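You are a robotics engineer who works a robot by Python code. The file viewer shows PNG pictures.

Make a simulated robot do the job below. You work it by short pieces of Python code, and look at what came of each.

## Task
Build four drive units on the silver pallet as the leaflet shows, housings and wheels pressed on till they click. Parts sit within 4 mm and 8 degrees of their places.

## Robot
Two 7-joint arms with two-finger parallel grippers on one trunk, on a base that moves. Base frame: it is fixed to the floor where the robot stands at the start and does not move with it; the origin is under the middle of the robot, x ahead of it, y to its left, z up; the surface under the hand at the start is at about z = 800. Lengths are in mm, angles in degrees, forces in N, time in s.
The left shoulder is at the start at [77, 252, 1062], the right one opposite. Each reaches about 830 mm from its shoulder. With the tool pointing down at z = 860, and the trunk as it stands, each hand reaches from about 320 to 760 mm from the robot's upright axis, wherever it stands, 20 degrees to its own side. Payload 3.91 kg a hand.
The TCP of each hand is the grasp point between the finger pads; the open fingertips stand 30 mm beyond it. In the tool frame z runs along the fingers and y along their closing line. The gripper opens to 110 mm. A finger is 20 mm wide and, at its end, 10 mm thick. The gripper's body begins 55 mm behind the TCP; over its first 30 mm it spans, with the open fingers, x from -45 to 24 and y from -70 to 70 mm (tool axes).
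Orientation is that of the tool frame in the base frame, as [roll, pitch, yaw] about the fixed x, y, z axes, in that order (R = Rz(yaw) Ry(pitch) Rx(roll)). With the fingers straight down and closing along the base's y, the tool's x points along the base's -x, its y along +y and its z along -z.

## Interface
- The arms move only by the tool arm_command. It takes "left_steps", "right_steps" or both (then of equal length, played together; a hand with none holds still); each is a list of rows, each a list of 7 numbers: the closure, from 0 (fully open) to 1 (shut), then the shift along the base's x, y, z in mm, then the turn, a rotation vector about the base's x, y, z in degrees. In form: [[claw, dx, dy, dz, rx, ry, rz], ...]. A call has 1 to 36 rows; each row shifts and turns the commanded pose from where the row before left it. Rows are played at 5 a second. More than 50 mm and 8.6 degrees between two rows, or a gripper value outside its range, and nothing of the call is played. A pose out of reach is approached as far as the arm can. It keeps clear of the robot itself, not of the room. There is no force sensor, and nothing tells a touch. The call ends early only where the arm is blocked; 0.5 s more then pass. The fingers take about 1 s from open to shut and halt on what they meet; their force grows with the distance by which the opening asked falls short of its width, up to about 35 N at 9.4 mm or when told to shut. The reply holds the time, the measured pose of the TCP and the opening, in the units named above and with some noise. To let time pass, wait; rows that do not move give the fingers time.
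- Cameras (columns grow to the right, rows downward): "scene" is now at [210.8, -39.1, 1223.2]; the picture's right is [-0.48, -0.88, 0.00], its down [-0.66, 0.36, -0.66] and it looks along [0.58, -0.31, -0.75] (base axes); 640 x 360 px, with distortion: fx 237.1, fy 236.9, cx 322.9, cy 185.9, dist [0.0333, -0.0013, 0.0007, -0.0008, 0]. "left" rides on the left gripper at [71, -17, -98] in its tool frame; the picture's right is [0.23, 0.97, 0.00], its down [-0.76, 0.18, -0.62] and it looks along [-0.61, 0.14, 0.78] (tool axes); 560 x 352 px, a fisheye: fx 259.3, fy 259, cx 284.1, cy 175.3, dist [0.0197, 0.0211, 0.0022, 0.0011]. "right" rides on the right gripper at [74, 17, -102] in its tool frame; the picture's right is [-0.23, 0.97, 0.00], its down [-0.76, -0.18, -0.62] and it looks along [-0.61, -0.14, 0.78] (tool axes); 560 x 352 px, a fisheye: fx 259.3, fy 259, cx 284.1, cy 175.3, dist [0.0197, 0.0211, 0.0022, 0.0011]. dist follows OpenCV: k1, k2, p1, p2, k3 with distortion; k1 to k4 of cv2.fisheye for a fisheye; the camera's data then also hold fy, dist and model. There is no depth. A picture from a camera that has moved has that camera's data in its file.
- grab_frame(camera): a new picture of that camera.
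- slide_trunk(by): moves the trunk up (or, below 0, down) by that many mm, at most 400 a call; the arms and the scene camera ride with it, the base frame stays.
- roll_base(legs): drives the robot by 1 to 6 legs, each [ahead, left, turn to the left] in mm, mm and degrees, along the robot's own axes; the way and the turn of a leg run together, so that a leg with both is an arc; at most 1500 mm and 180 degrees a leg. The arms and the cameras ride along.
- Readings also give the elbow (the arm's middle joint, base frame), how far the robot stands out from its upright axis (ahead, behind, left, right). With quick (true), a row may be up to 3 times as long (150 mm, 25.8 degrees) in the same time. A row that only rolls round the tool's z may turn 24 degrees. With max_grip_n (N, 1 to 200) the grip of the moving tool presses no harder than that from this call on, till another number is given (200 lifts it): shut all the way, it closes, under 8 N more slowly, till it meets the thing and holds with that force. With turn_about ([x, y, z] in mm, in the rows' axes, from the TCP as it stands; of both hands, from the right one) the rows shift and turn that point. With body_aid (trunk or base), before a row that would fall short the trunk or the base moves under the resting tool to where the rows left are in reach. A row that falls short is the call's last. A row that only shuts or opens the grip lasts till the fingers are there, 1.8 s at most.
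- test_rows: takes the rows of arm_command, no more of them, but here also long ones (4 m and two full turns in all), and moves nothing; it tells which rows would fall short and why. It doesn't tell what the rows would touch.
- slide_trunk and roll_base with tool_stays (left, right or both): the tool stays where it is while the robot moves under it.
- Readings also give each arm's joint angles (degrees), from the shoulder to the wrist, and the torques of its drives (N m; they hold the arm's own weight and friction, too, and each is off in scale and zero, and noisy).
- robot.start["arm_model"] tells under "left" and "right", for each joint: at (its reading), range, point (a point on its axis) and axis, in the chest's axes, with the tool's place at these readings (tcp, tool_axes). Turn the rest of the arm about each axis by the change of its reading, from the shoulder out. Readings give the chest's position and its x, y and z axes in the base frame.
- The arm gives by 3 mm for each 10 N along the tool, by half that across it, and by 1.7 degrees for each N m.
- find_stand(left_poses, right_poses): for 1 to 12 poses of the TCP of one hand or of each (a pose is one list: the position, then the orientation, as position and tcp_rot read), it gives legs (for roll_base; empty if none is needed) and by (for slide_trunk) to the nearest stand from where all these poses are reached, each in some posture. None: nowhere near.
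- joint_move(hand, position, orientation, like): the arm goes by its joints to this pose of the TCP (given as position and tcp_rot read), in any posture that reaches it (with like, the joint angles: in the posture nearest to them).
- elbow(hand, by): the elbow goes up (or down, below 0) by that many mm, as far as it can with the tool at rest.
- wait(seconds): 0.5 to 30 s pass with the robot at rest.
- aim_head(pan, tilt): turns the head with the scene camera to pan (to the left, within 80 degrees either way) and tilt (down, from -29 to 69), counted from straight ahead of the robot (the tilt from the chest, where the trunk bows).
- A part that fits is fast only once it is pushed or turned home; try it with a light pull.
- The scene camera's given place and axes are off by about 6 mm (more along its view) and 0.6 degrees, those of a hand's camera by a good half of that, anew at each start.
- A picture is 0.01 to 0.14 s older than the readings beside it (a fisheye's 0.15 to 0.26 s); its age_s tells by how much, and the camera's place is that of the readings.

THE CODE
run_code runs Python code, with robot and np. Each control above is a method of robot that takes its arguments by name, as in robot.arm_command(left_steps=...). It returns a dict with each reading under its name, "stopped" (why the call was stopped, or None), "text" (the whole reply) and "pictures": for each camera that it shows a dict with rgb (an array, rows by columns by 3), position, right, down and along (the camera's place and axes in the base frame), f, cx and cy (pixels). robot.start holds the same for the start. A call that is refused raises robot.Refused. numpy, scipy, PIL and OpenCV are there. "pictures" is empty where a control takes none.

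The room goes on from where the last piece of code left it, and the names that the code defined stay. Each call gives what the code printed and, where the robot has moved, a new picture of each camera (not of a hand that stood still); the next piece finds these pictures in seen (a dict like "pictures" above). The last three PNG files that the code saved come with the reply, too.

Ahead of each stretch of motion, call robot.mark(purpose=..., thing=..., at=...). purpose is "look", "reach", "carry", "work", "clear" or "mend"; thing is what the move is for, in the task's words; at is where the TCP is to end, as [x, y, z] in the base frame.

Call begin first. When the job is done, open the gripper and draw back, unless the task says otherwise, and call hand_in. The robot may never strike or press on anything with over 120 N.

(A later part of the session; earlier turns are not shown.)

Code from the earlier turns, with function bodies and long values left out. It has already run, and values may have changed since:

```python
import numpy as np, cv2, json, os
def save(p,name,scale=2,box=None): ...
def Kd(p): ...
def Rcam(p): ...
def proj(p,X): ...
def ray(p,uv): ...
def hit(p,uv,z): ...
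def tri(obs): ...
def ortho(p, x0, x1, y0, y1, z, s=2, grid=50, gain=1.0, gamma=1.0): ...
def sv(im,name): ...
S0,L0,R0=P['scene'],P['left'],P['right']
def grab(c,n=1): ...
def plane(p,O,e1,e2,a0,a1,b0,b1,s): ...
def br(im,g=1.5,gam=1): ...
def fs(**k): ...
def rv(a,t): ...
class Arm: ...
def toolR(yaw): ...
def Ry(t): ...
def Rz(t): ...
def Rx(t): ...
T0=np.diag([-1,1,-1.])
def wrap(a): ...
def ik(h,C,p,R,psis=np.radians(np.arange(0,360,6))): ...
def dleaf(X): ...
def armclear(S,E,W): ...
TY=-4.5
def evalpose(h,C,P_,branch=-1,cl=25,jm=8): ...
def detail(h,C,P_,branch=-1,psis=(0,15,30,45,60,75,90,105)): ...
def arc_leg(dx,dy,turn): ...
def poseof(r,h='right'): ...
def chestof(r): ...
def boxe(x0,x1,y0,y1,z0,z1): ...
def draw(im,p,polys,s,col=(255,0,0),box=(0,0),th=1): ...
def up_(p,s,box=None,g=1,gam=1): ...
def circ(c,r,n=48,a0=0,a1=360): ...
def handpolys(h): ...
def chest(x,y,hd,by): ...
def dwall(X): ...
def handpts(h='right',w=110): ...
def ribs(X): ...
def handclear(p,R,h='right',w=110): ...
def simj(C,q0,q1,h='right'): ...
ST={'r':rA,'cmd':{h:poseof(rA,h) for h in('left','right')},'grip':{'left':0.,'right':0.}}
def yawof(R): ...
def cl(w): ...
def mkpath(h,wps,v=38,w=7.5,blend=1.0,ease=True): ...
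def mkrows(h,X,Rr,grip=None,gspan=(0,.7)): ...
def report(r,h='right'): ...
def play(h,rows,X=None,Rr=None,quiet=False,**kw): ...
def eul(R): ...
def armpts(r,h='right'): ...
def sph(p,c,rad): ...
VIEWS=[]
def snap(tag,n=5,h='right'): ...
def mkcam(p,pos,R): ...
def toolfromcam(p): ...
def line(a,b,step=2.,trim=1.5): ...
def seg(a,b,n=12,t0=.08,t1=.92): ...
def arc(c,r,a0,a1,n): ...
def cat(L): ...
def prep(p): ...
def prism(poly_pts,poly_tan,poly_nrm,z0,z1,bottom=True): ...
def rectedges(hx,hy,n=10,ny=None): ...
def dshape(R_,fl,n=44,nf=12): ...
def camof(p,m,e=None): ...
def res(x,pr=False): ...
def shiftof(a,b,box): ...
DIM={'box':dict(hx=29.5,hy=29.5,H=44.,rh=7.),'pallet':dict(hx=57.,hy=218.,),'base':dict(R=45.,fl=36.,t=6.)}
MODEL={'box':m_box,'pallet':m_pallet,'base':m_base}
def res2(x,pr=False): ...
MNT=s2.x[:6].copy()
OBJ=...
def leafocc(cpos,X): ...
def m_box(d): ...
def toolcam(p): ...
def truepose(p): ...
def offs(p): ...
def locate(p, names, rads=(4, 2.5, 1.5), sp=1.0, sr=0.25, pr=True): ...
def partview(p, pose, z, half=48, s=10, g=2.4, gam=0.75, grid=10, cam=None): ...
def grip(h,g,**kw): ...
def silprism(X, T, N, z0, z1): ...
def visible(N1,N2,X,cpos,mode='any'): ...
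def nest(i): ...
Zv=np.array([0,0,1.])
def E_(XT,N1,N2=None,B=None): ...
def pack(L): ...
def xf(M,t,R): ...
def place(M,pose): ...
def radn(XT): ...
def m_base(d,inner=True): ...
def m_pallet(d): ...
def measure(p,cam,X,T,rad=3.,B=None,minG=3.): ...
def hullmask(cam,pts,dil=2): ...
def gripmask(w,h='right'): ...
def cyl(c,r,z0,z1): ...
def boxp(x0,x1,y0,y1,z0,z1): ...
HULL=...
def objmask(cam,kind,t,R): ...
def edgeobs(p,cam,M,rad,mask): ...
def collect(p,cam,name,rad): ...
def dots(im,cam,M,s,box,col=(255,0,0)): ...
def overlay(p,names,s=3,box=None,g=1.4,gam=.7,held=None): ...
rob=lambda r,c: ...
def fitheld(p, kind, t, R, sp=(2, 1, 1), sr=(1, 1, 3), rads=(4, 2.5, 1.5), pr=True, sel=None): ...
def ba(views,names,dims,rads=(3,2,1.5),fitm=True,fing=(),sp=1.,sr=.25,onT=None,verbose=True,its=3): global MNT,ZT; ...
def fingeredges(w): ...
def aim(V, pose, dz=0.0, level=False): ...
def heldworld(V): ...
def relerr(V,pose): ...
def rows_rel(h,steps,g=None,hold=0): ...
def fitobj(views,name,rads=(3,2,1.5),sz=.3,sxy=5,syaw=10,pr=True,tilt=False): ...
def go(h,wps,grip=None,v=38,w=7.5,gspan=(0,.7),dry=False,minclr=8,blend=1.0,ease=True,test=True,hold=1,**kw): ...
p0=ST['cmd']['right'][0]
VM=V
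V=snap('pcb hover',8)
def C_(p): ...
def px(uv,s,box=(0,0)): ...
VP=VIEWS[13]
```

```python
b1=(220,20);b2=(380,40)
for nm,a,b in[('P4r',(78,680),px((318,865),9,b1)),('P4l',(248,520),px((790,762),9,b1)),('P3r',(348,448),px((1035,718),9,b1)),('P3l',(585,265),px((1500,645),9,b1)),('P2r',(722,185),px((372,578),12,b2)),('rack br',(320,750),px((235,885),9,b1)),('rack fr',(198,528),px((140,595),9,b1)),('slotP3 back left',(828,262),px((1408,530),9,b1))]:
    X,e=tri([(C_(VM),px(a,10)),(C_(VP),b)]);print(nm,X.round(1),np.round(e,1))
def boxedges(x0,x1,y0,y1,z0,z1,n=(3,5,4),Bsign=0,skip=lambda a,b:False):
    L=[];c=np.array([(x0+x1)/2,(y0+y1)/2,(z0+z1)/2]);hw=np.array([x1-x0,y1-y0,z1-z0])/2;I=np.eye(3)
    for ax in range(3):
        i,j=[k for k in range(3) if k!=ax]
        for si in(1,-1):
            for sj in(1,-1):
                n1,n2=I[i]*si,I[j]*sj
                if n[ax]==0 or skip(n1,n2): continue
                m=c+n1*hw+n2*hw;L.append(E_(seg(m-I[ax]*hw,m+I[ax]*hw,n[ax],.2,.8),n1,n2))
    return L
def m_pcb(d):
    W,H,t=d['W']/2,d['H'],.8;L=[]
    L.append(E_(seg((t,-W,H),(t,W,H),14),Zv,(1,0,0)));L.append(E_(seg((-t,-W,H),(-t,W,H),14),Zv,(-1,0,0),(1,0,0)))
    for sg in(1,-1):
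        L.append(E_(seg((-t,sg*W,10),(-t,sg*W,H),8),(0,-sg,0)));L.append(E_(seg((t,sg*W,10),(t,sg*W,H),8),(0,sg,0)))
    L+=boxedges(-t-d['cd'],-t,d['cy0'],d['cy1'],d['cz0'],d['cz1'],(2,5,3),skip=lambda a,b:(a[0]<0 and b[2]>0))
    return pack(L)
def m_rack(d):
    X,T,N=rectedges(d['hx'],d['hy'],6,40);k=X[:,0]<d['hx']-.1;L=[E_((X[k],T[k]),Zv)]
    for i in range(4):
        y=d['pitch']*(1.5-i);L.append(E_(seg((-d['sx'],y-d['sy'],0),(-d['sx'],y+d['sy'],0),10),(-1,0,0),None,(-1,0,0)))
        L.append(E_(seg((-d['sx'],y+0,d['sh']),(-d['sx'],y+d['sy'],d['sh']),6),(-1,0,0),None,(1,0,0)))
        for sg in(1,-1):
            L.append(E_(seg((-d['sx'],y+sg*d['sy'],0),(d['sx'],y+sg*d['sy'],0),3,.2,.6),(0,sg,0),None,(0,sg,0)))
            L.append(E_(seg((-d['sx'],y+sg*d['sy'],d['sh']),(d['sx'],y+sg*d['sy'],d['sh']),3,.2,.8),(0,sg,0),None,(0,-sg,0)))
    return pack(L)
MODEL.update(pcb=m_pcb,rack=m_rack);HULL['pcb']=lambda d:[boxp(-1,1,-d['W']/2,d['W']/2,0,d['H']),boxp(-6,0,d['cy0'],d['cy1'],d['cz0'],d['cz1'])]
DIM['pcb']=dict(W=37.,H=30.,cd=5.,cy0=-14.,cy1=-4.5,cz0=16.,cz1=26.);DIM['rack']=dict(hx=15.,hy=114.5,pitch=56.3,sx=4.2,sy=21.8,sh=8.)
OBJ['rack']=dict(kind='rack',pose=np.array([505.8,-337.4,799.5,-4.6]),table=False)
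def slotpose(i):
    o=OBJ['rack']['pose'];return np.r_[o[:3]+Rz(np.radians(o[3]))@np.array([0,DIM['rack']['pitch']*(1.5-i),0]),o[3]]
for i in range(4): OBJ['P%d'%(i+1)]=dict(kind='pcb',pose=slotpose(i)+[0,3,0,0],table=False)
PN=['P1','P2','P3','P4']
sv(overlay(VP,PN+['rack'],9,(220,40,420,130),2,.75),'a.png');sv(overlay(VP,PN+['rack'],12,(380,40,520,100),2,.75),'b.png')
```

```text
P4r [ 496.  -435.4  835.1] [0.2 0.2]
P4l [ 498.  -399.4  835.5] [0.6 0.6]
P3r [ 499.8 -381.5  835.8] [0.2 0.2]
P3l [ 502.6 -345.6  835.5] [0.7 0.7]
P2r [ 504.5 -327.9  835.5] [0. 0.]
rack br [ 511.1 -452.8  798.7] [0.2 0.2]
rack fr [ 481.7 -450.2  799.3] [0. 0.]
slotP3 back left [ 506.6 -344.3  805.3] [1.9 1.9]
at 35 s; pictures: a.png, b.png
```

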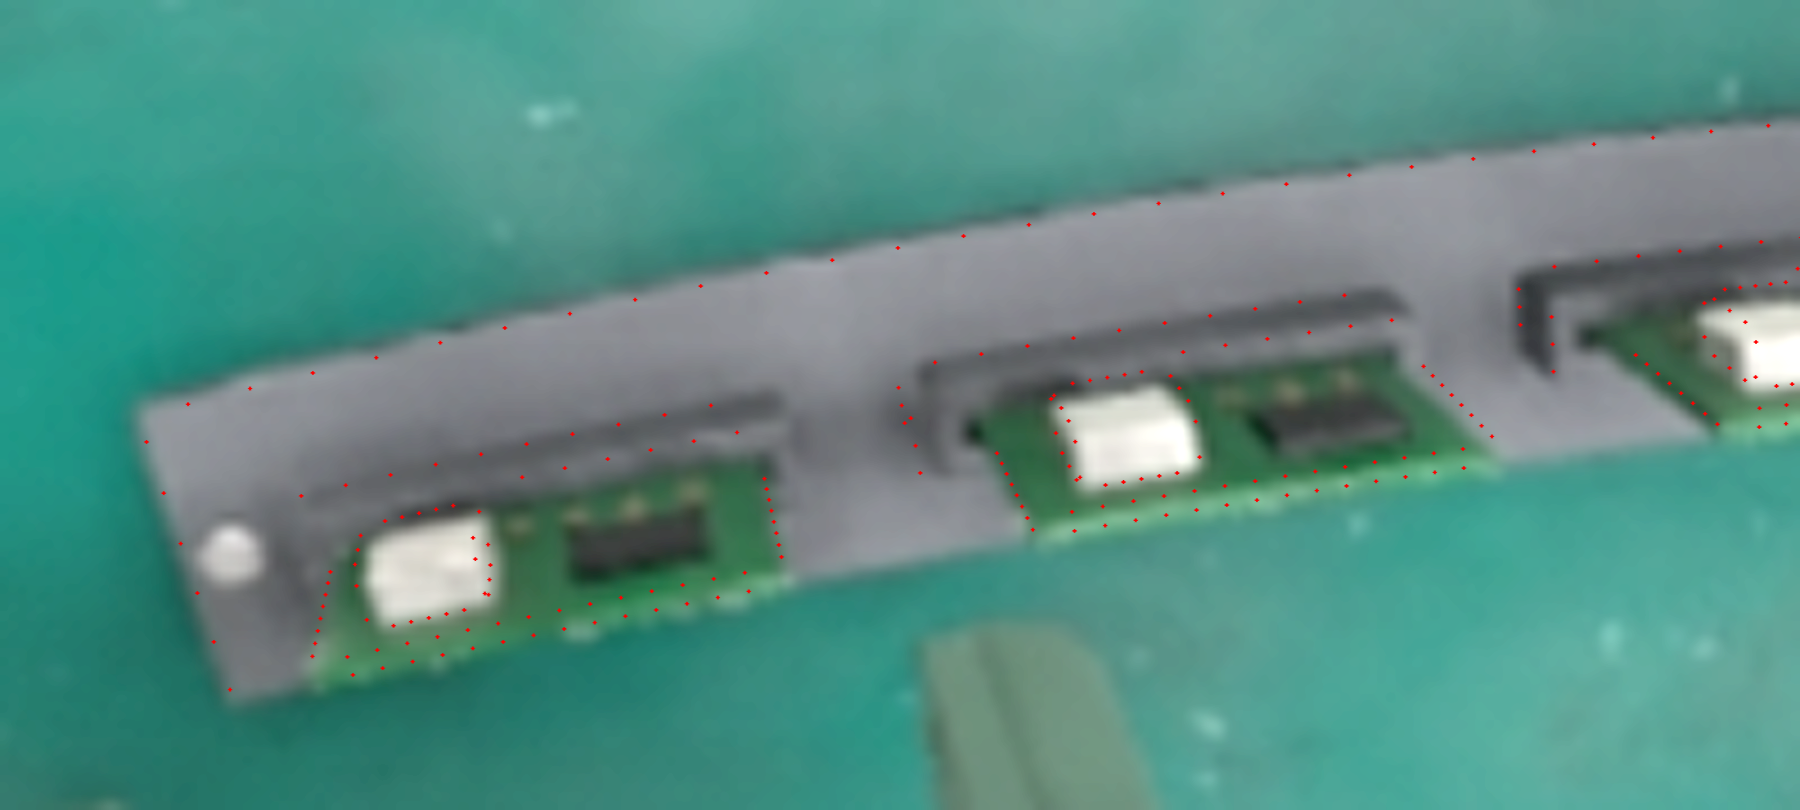

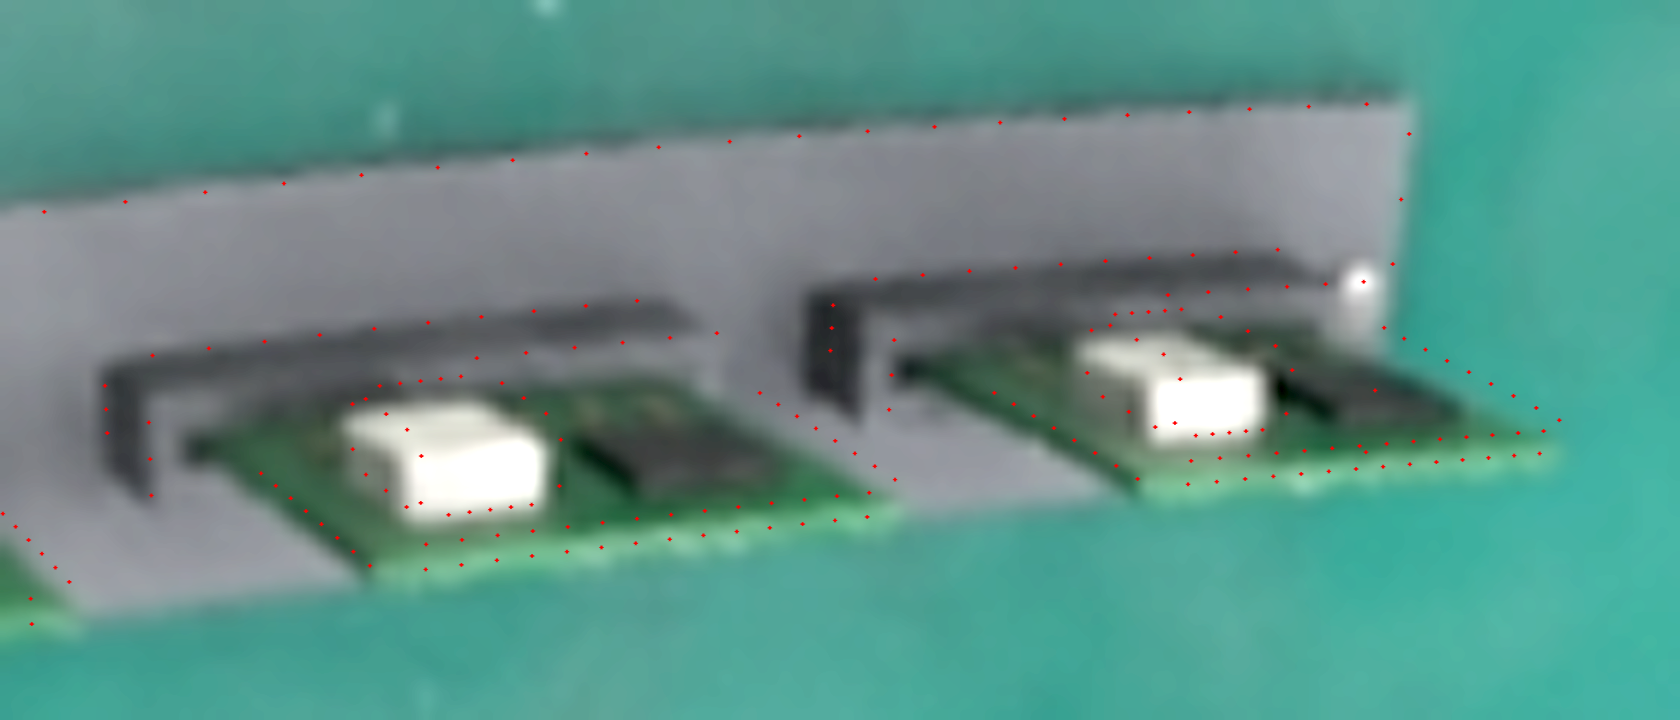

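```python
DIM['pcb'].update(W=36.,H=36.,cy0=-13.5,cy1=-4.,cz0=22.,cz1=32.);DIM['rack'].update(pitch=54.2,sy=21.5)
OBJ['rack']['pose']=np.array([505.6,-337.,799.2,-4.4])
for i in range(4): OBJ['P%d'%(i+1)]['pose']=slotpose(i)+[-1.5,0.5,0,0]
sv(overlay(VP,PN+['rack'],9,(220,40,420,130),2,.75),'c.png')
ba([VM,VP,VIEWS[0],VIEWS[5]],PN+['rack','pallet','H1','H2','H3'],[('pcb',k) for k in DIM['pcb'] if k!='H']+[('rack',k) for k in DIM['rack']],fitm=False,rads=(2.5,1.5,1.2,1.))
sv(overlay(VP,PN+['rack'],9,(220,40,420,130),2,.75),'a.png');sv(overlay(VP,PN+['rack'],12,(380,40,520,100),2,.75),'b.png')
```

```text
MNT [-2.46  0.75  2.94 -0.32 -0.49 -0.31] [0. 0. 0. 0. 0. 0.] ZT 796.66 0.0
way to pcb [-0.89  0.01 -1.7   0.02 -0.17  0.03] P2:28/0.62 P3:38/0.50 P4:6/0.25 rack:28/0.16 pallet:285/0.28 H1:86/0.21 H2:68/0.21 H3:86/0.17
pcb hover [-0.31 -0.48 -0.13 -0.26 -0.15 -0.09] P1:67/0.24 P2:65/0.23 P3:66/0.20 P4:50/0.37 rack:131/0.13 pallet:119/0.53 H1:39/0.26
start [ 1.07  0.12 -0.48  0.08  0.17 -0.03] P2:54/0.41 P3:64/0.26 P4:55/0.30 rack:89/0.25 pallet:123/0.29 H1:84/0.16 H3:18/0.33
up [ 0.12  0.42 -0.6   0.04  0.03 -0.03] P1:27/0.48 P2:58/0.51 P3:58/0.32 P4:48/0.40 rack:113/0.25 pallet:252/0.18 H1:84/0.24 H2:75/0.20 H3:84/0.29
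P1 [ 511.4 -256.5  798.1   -5.5]
P2 [ 505.9 -311.   799.9   -4.8]
P3 [ 501.3 -364.4  799.8   -4.7]
P4 [ 496.8 -418.   799.8   -5. ]
rack [ 505.9 -337.6  799.3   -4.9]
pallet [ 709.5 -155.6  811.6   -3.8]
H1 [ 590.4 -438.2  796.7  -28.5]
H2 [ 720.8 -450.2  796.7    6.1]
H3 [ 688.3 -565.3  796.7  -38.5]
{'pcb.W': (35.0, 0.17), 'pcb.cd': (3.58, 0.11), 'pcb.cy0': (-12.83, 0.12), 'pcb.cy1': (-3.76, 0.13), 'pcb.cz0': (22.08, 0.3), 'pcb.cz1': (30.88, 0.18), 'rack.hx': (15.07, 1.4), 'rack.hy': (114.9, 0.22), 'rack.pitch': (54.23, 0.17), 'rack.sx': (4.13, 1.4), 'rack.sy': (20.91, 0.18), 'rack.sh': (7.8, 0.21)}
at 35 s; pictures: c.png, a.png, b.png
```

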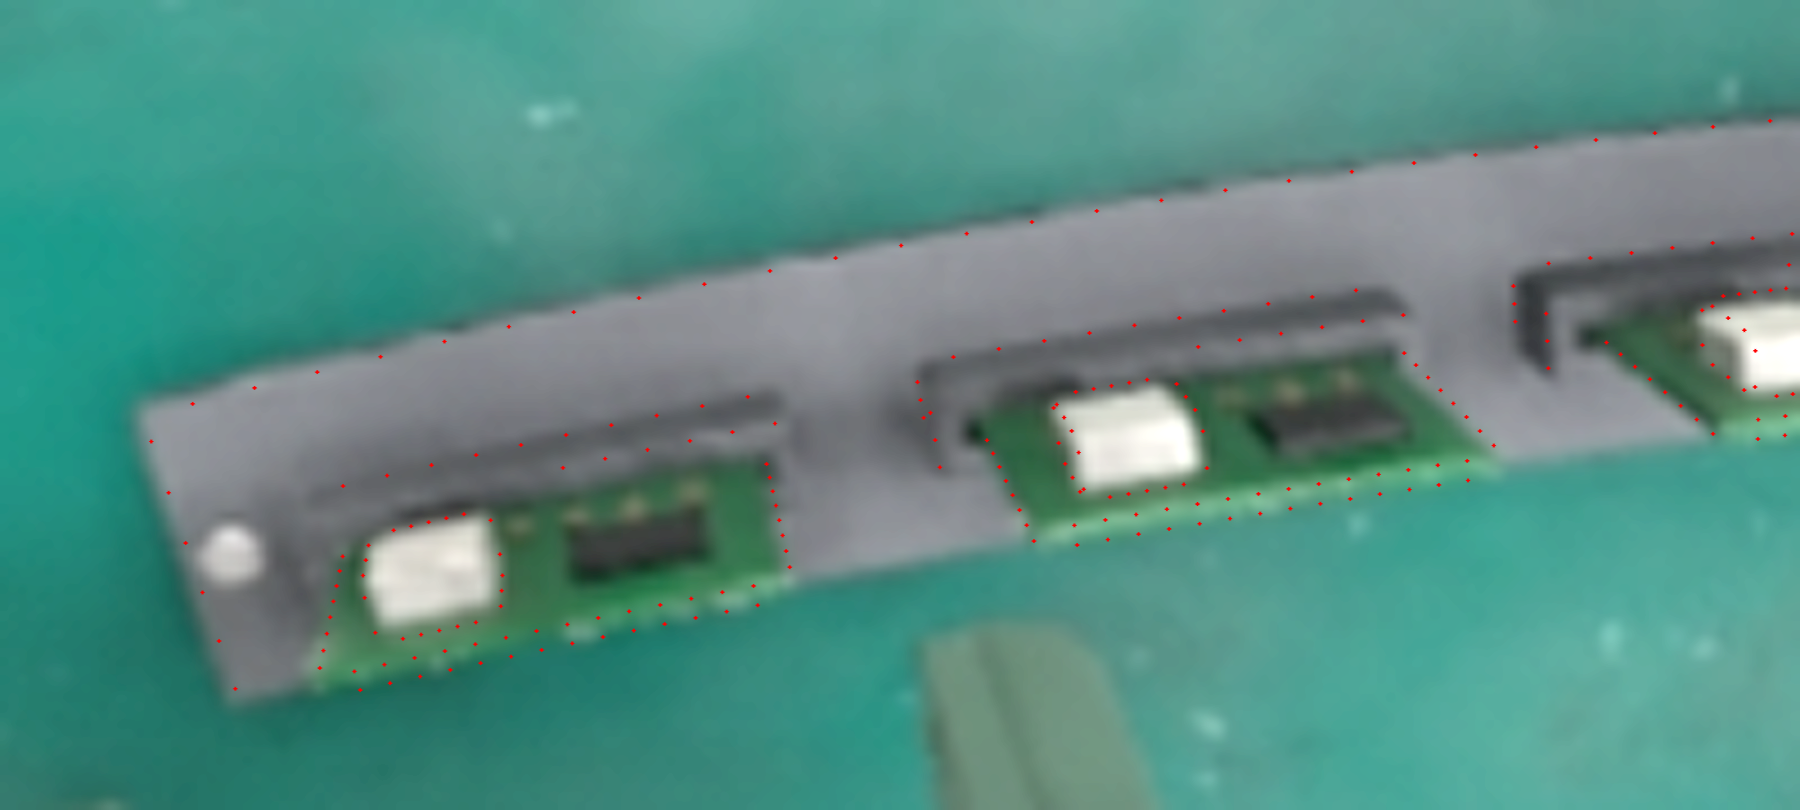

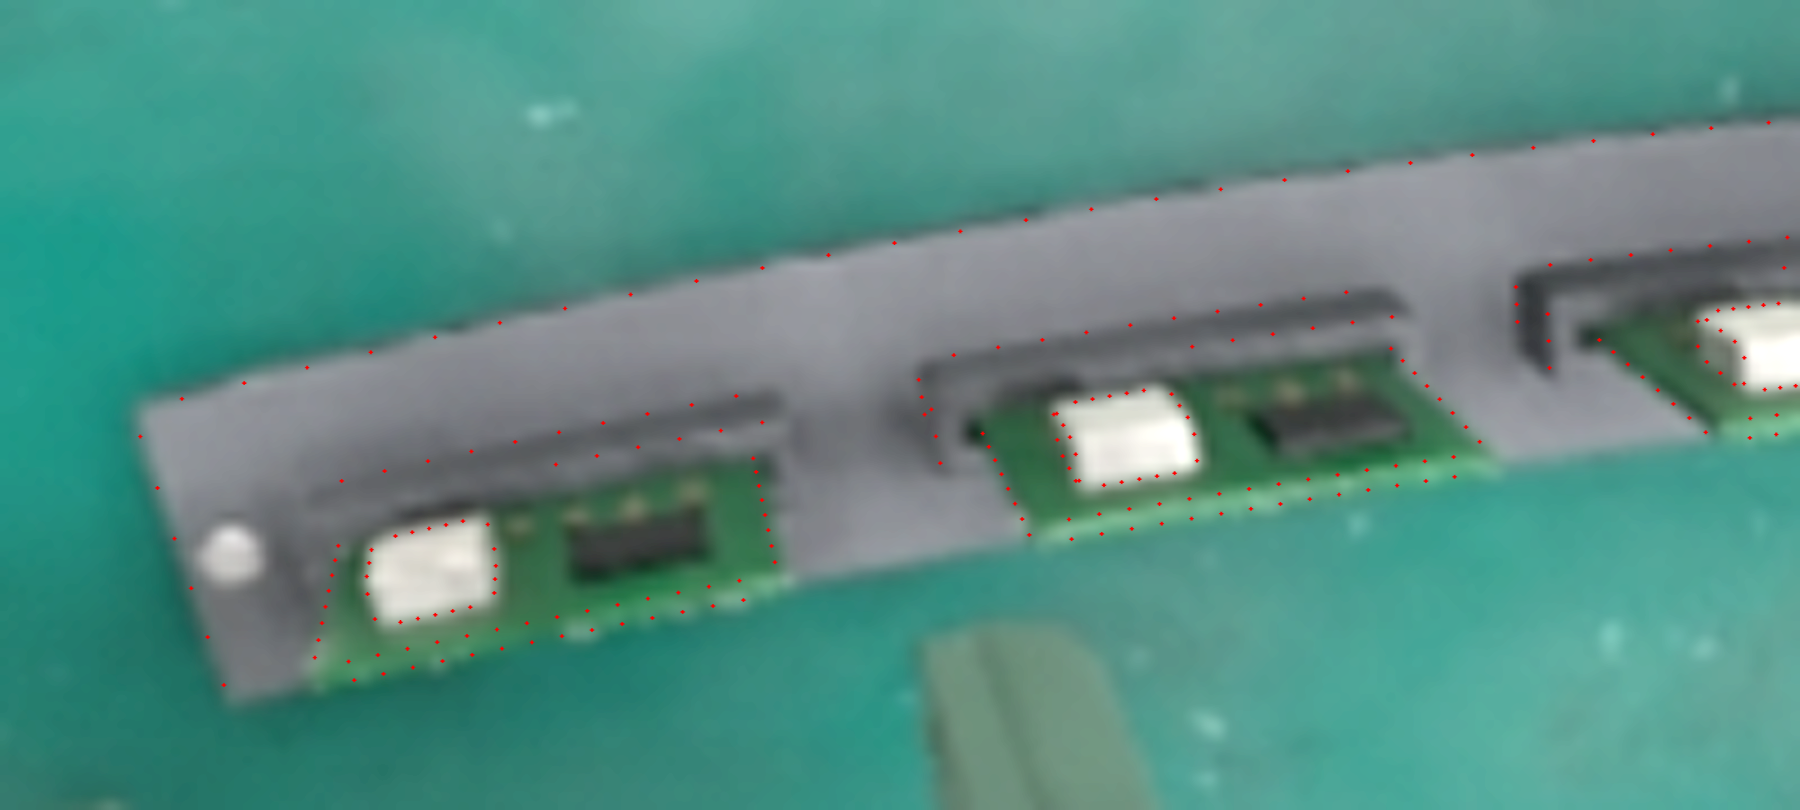

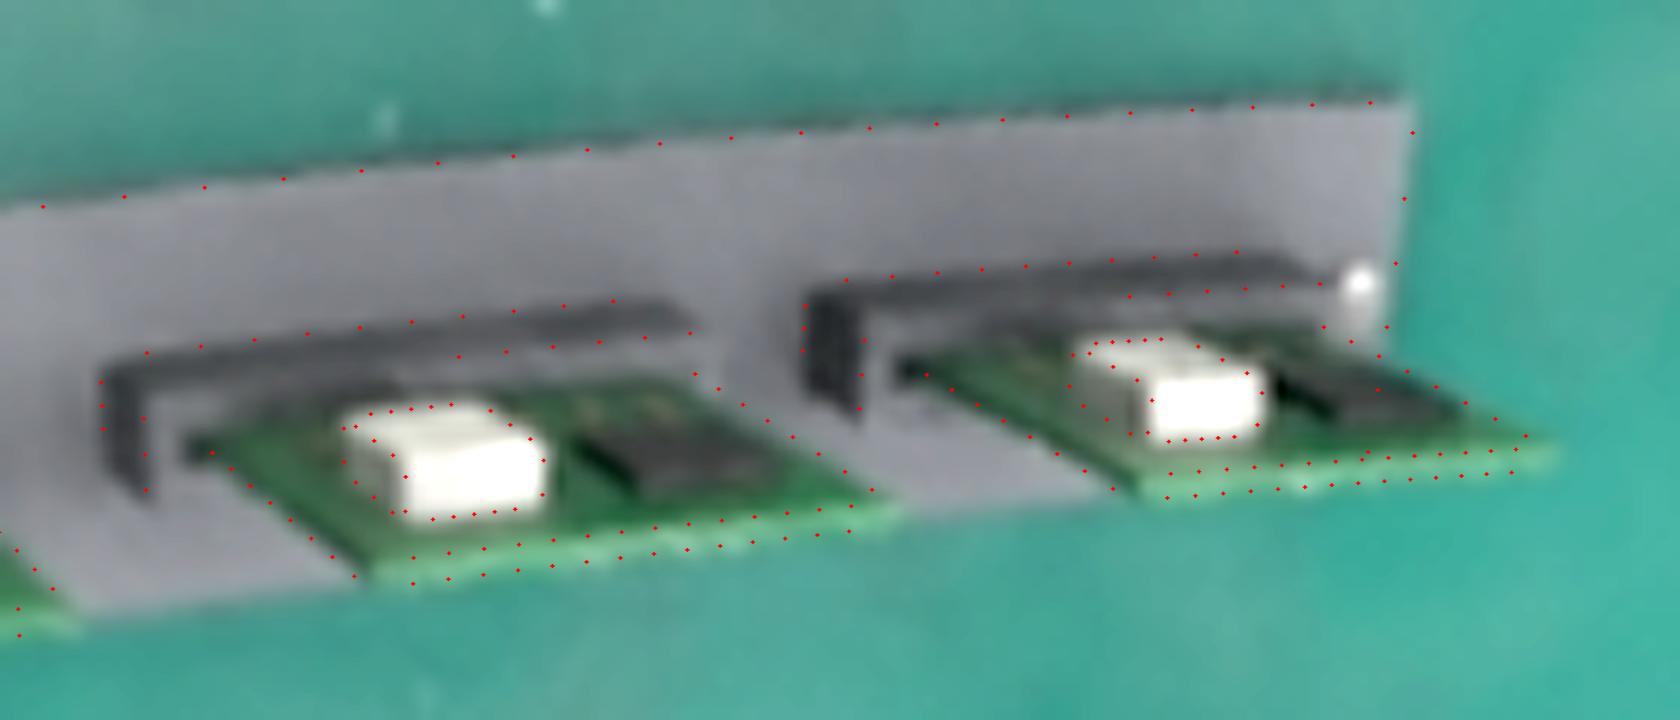

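```python
def leanT(lean): R=Ry(np.radians(-lean));c=np.array([0,0,4.]);return c-R@c,R
MODEL['pcbL']=lambda d:xf(m_pcb(DIM['pcb']),*leanT(d['lean']));DIM['pcbL']=dict(lean=5.);HULL['pcbL']=lambda d:[h@leanT(d['lean'])[1].T+leanT(d['lean'])[0] for h in HULL['pcb'](DIM['pcb'])]
DIM['pcb']['W']=35.5
for i in range(4): OBJ[PN[i]].update(kind='pcbL',pose=slotpose(i)+[0,.5,.3,0])
for n in PN: fitobj([VM,VP],n,sz=.5)
print([slotpose(i).round(1) for i in range(4)])
def pcbgrasp(name,lean=5.,h=47.):
    o=OBJ[name]['pose'];t,Rl=leanT(lean);Rw=Rz(np.radians(o[3]));return o[:3]+Rw@(t+Rl@np.array([0,0,h])),Rw@Rl@T0
OBJ['P4']['pose'][3]=-4.9
pt,Rt=pcbgrasp('P4');op,oR=offs(VP);print(pt,op)
op=np.array([1.3,-1.6,1.])
r=go('right',[(pt+op-Rt[:,2]*28,Rt),(pt+op-Rt[:,2]*21,Rt)],grip=cl(44),v=15)
V=snap('pcb pre',6);V['e']=VP['e'].copy();locate(V,['rack','P3','P2','H1']);fitobj([V,VP],'P4',sz=.5)
t,R=truepose(V);pt,Rt=pcbgrasp('P4');print('grasp point in tool',((pt-t)@R).round(1))
sv(overlay(V,PN+['rack'],8,(190,60,420,180),2,.75),'a.png')
```

```text
P1 [ 512.98 -257.37  799.61   -5.67] moved [ 0.14 -1.36  0.02 -0.78] tilt [0. 0.] n 68 res 0.72
P2 [ 508.46 -310.77  799.57   -5.96] moved [ 0.25 -0.73 -0.01 -1.07] tilt [0. 0.] n 105 res 0.76
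P3 [ 503.28 -364.28  798.98   -3.47] moved [-0.31 -0.2  -0.6   1.42] tilt [0. 0.] n 108 res 0.57
P4 [ 498.54 -417.87  799.66   -2.81] moved [-0.42  0.24  0.08  2.08] tilt [0. 0.] n 62 res 0.52
[array([ 512.8, -256.5,  799.3,   -4.9]), array([ 508.2, -310.5,  799.3,   -4.9]), array([ 503.6, -364.6,  799.3,   -4.9]), array([ 499. , -418.6,  799.3,   -4.9])]
[ 494.810608   -417.55058663  846.49785756] [ 1.39317908 -1.47709032  0.50289879]
right t=36.1 pos [ 494.9 -418.4  869.9] yaw -5.2 | dev [0.6 0.6 1.5] rot [-0.  -0.1 -0.3] | w 44.1 | q [  84  112 -123  132   52  -49   68] | armclr 161 hand [155. 266.] | chest z 1250 | stopped None
pcb pre 14 cam-read [  74.5   18.1 -100.6] cam-cmd [  73.9   19.2 -101.9] [-27.35 -34.39  98.61] [-27.35 -34.58  98.87]
pcb pre e [-1.04  0.08 -0.91 -0.16  0.12 -0.07] n 249 res 0.30 true [ 493.5 -416.9  867.5] cmd-true [ 0.8 -2.1  0.9] [ 0.18 -0.08  0.17]
P4 [ 498.53 -417.84  799.87   -2.24] moved [-0.01  0.03  0.21  2.66] tilt [0. 0.] n 108 res 0.53
grasp point in tool [ 0.5 -0.6 20.8]
at 36 s; pictures: scene, right, a.png
```

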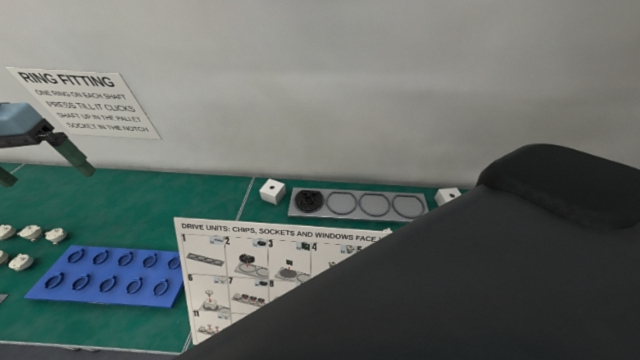

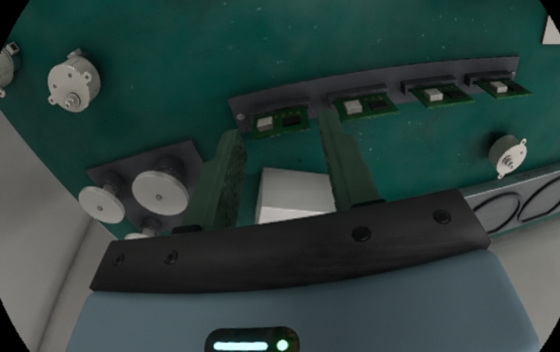

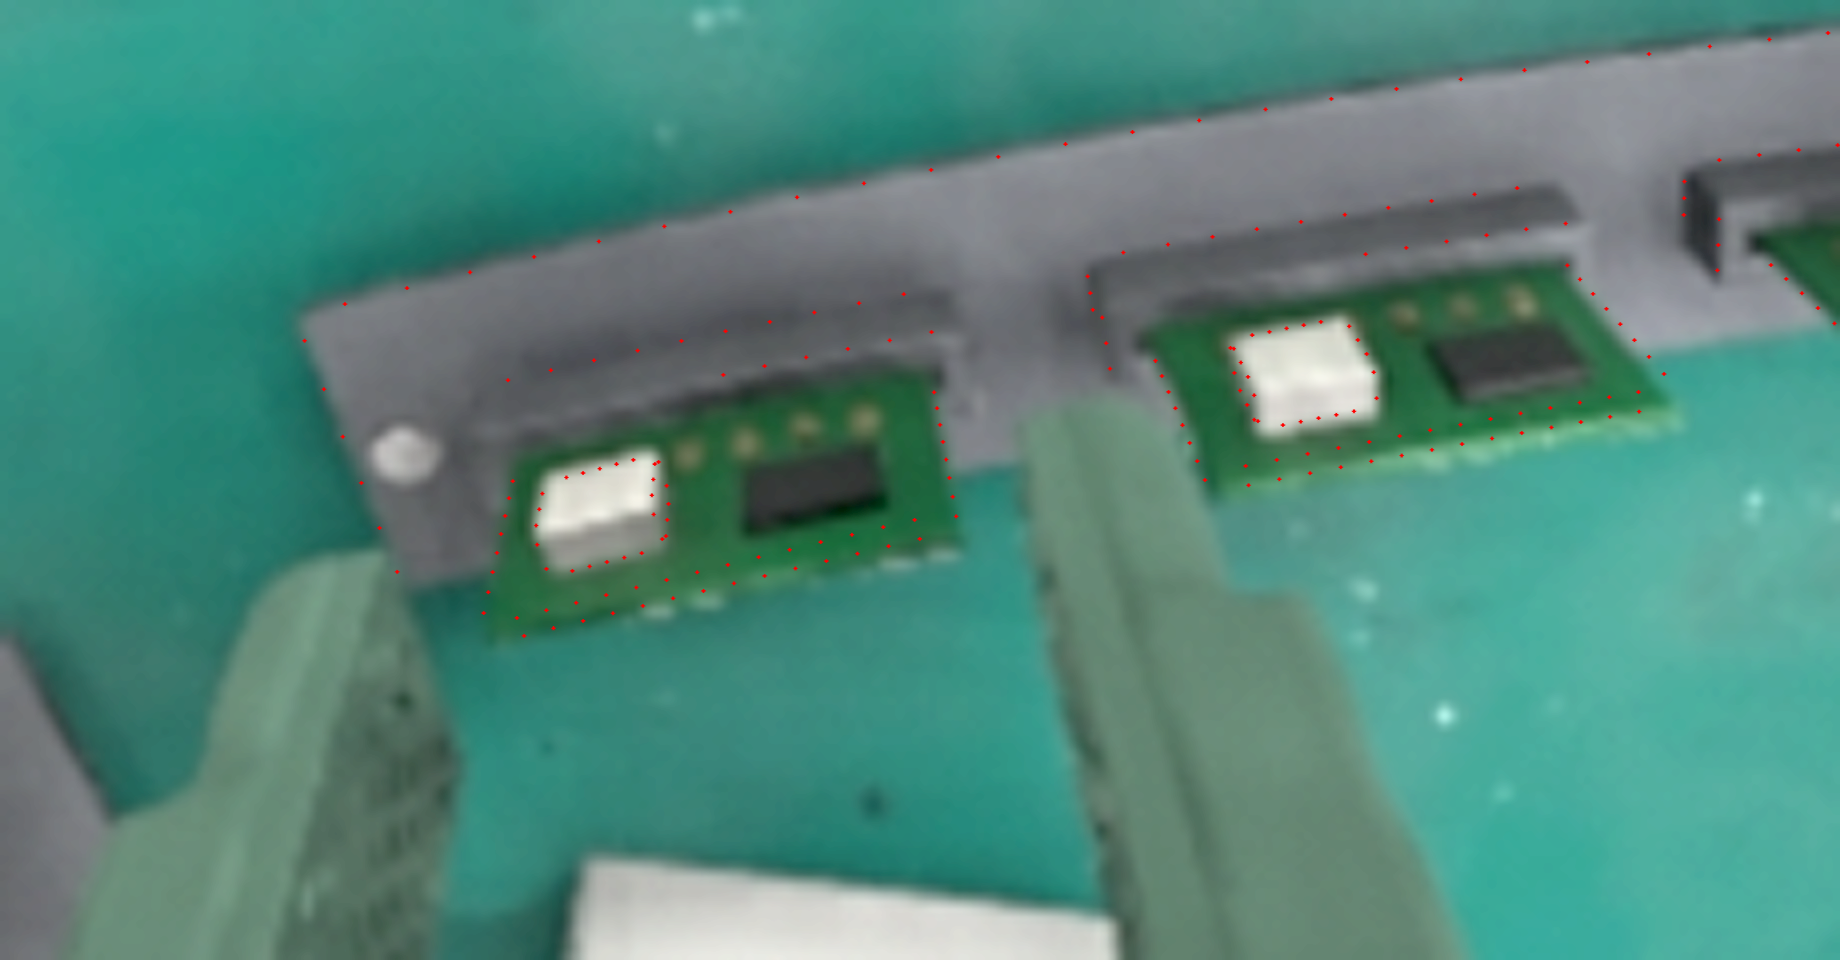

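```python
def m_pcb(d):
    W,H,t=d['W']/2,d['H'],.8;L=[]
    L.append(E_(seg((t,-W,H),(t,W,H),14),Zv,(1,0,0)))
    for sg in(1,-1):
        L.append(E_(seg((-t,sg*W,10),(-t,sg*W,H),8),(0,-sg,0)));L.append(E_(seg((t,sg*W,10),(t,sg*W,H),8),(0,sg,0)))
    L+=boxedges(-t-d['cd'],-t,d['cy0'],d['cy1'],d['cz0'],d['cz1'],(2,5,3))
    L+=boxedges(-t-d['kd'],-t,d['ky0'],d['ky1'],d['kz0'],d['kz1'],(0,6,3),skip=lambda a,b:(a[0]<0 and b[2]>0))
    return pack(L)
DIM['pcb'].update(kd=1.8,ky0=2.5,ky1=13.5,kz0=23.,kz1=29.)
MODEL['pcb']=m_pcb
MODEL['pcbL']=lambda d:xf(m_pcb(d),*leanT(d['lean']));DIM['pcbL']=dict(DIM['pcb'],lean=2.)
V14=V
for lean0 in (0.,5.):
    DIM['pcbL']=dict(DIM['pcb'],lean=lean0)
    for i in range(4): OBJ[PN[i]].update(kind='pcbL',pose=slotpose(i)+[-2.2+lean0*.5,.5,.3,0])
    for p in(VM,): p['skip']=()
    ba([VM,VP,V14],PN+['rack','H1'],[('pcbL',k) for k in DIM['pcbL'] if k!='H']+[('rack',k) for k in ('sy','sh','pitch')],fitm=False,rads=(2.5,1.5,1.2,1.))
sv(overlay(V14,PN+['rack'],10,(225,70,410,160),2,.75),'a.png');sv(overlay(V14,PN+['rack'],13,(395,45,540,120),2,.75),'b.png');sv(overlay(VM,PN+['rack'],10,(0,0,170,85),2,.75),'c.png')
```

```text
MNT [-2.46  0.75  2.94 -0.32 -0.49 -0.31] [0. 0. 0. 0. 0. 0.] ZT 796.66 0.0
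way to pcb [ 0.56  0.03 -0.49  0.33  0.12  0.01] P2:35/0.60 P3:56/0.60 P4:6/0.37 rack:29/0.17 H1:86/0.21
pcb hover [ 0.16 -0.23  0.05 -0.29 -0.1   0.05] P1:77/0.37 P2:77/0.37 P3:78/0.41 P4:58/0.52 rack:131/0.14 H1:39/0.29
pcb pre [-0.82  0.2  -0.9  -0.17 -0.02  0.08] P1:74/0.31 P2:76/0.17 P3:70/0.18 P4:67/0.24 rack:115/0.19 H1:21/0.15
P1 [ 513.1 -256.2  796.2   -4.8]
P2 [ 508.1 -310.7  797.2   -4.7]
P3 [ 503.6 -364.3  797.4   -4.3]
P4 [ 498.6 -417.6  798.8   -4.7]
rack [ 506.2 -337.4  799.    -4.8]
H1 [ 591.1 -437.8  796.7  -28.3]
{'pcbL.W': (34.94, 0.14), 'pcbL.cd': (3.73, 0.07), 'pcbL.cy0': (-12.76, 0.09), 'pcbL.cy1': (-3.79, 0.1), 'pcbL.cz0': (23.52, 0.26), 'pcbL.cz1': (32.67, 0.14), 'pcbL.kd': (1.85, 0.12), 'pcbL.ky0': (2.35, 0.11), 'pcbL.ky1': (12.52, 0.21), 'pcbL.kz0': (25.92, 0.33), 'pcbL.kz1': (30.32, 0.19), 'pcbL.lean': (3.87, 0.36), 'rack.sy': (20.65, 0.17), 'rack.sh': (7.91, 0.15), 'rack.pitch': (54.21, 0.13)}
MNT [-2.46  0.75  2.94 -0.32 -0.49 -0.31] [0. 0. 0. 0. 0. 0.] ZT 796.66 0.0
way to pcb [ 0.55  0.08 -0.45  0.33  0.1   0.02] P2:33/0.60 P3:55/0.59 P4:9/0.36 rack:30/0.17 H1:86/0.22
pcb hover [ 0.23 -0.24  0.04 -0.3  -0.11  0.03] P1:75/0.34 P2:76/0.33 P3:77/0.36 P4:58/0.49 rack:131/0.14 H1:39/0.30
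pcb pre [-0.77  0.18 -0.92 -0.16 -0.06  0.07] P1:74/0.33 P2:76/0.18 P3:70/0.18 P4:68/0.24 rack:115/0.20 H1:21/0.17
P1 [ 513.4 -256.2  796.3   -4.8]
P2 [ 508.4 -310.7  797.3   -4.6]
P3 [ 503.9 -364.3  797.4   -4.3]
P4 [ 498.8 -417.6  799.    -4.6]
rack [ 506.3 -337.5  799.    -4.8]
H1 [ 591.2 -437.8  796.7  -28.3]
{'pcbL.W': (34.95, 0.14), 'pcbL.cd': (3.7, 0.07), 'pcbL.cy0': (-12.78, 0.09), 'pcbL.cy1': (-3.79, 0.1), 'pcbL.cz0': (23.28, 0.27), 'pcbL.cz1': (32.59, 0.14), 'pcbL.kd': (1.81, 0.12), 'pcbL.ky0': (2.34, 0.11), 'pcbL.ky1': (12.54, 0.21), 'pcbL.kz0': (25.76, 0.33), 'pcbL.kz1': (30.38, 0.19), 'pcbL.lean': (4.35, 0.36), 'rack.sy': (20.64, 0.17), 'rack.sh': (7.9, 0.15), 'rack.pitch': (54.2, 0.13)}
at 36 s; pictures: a.png, b.png, c.png
```

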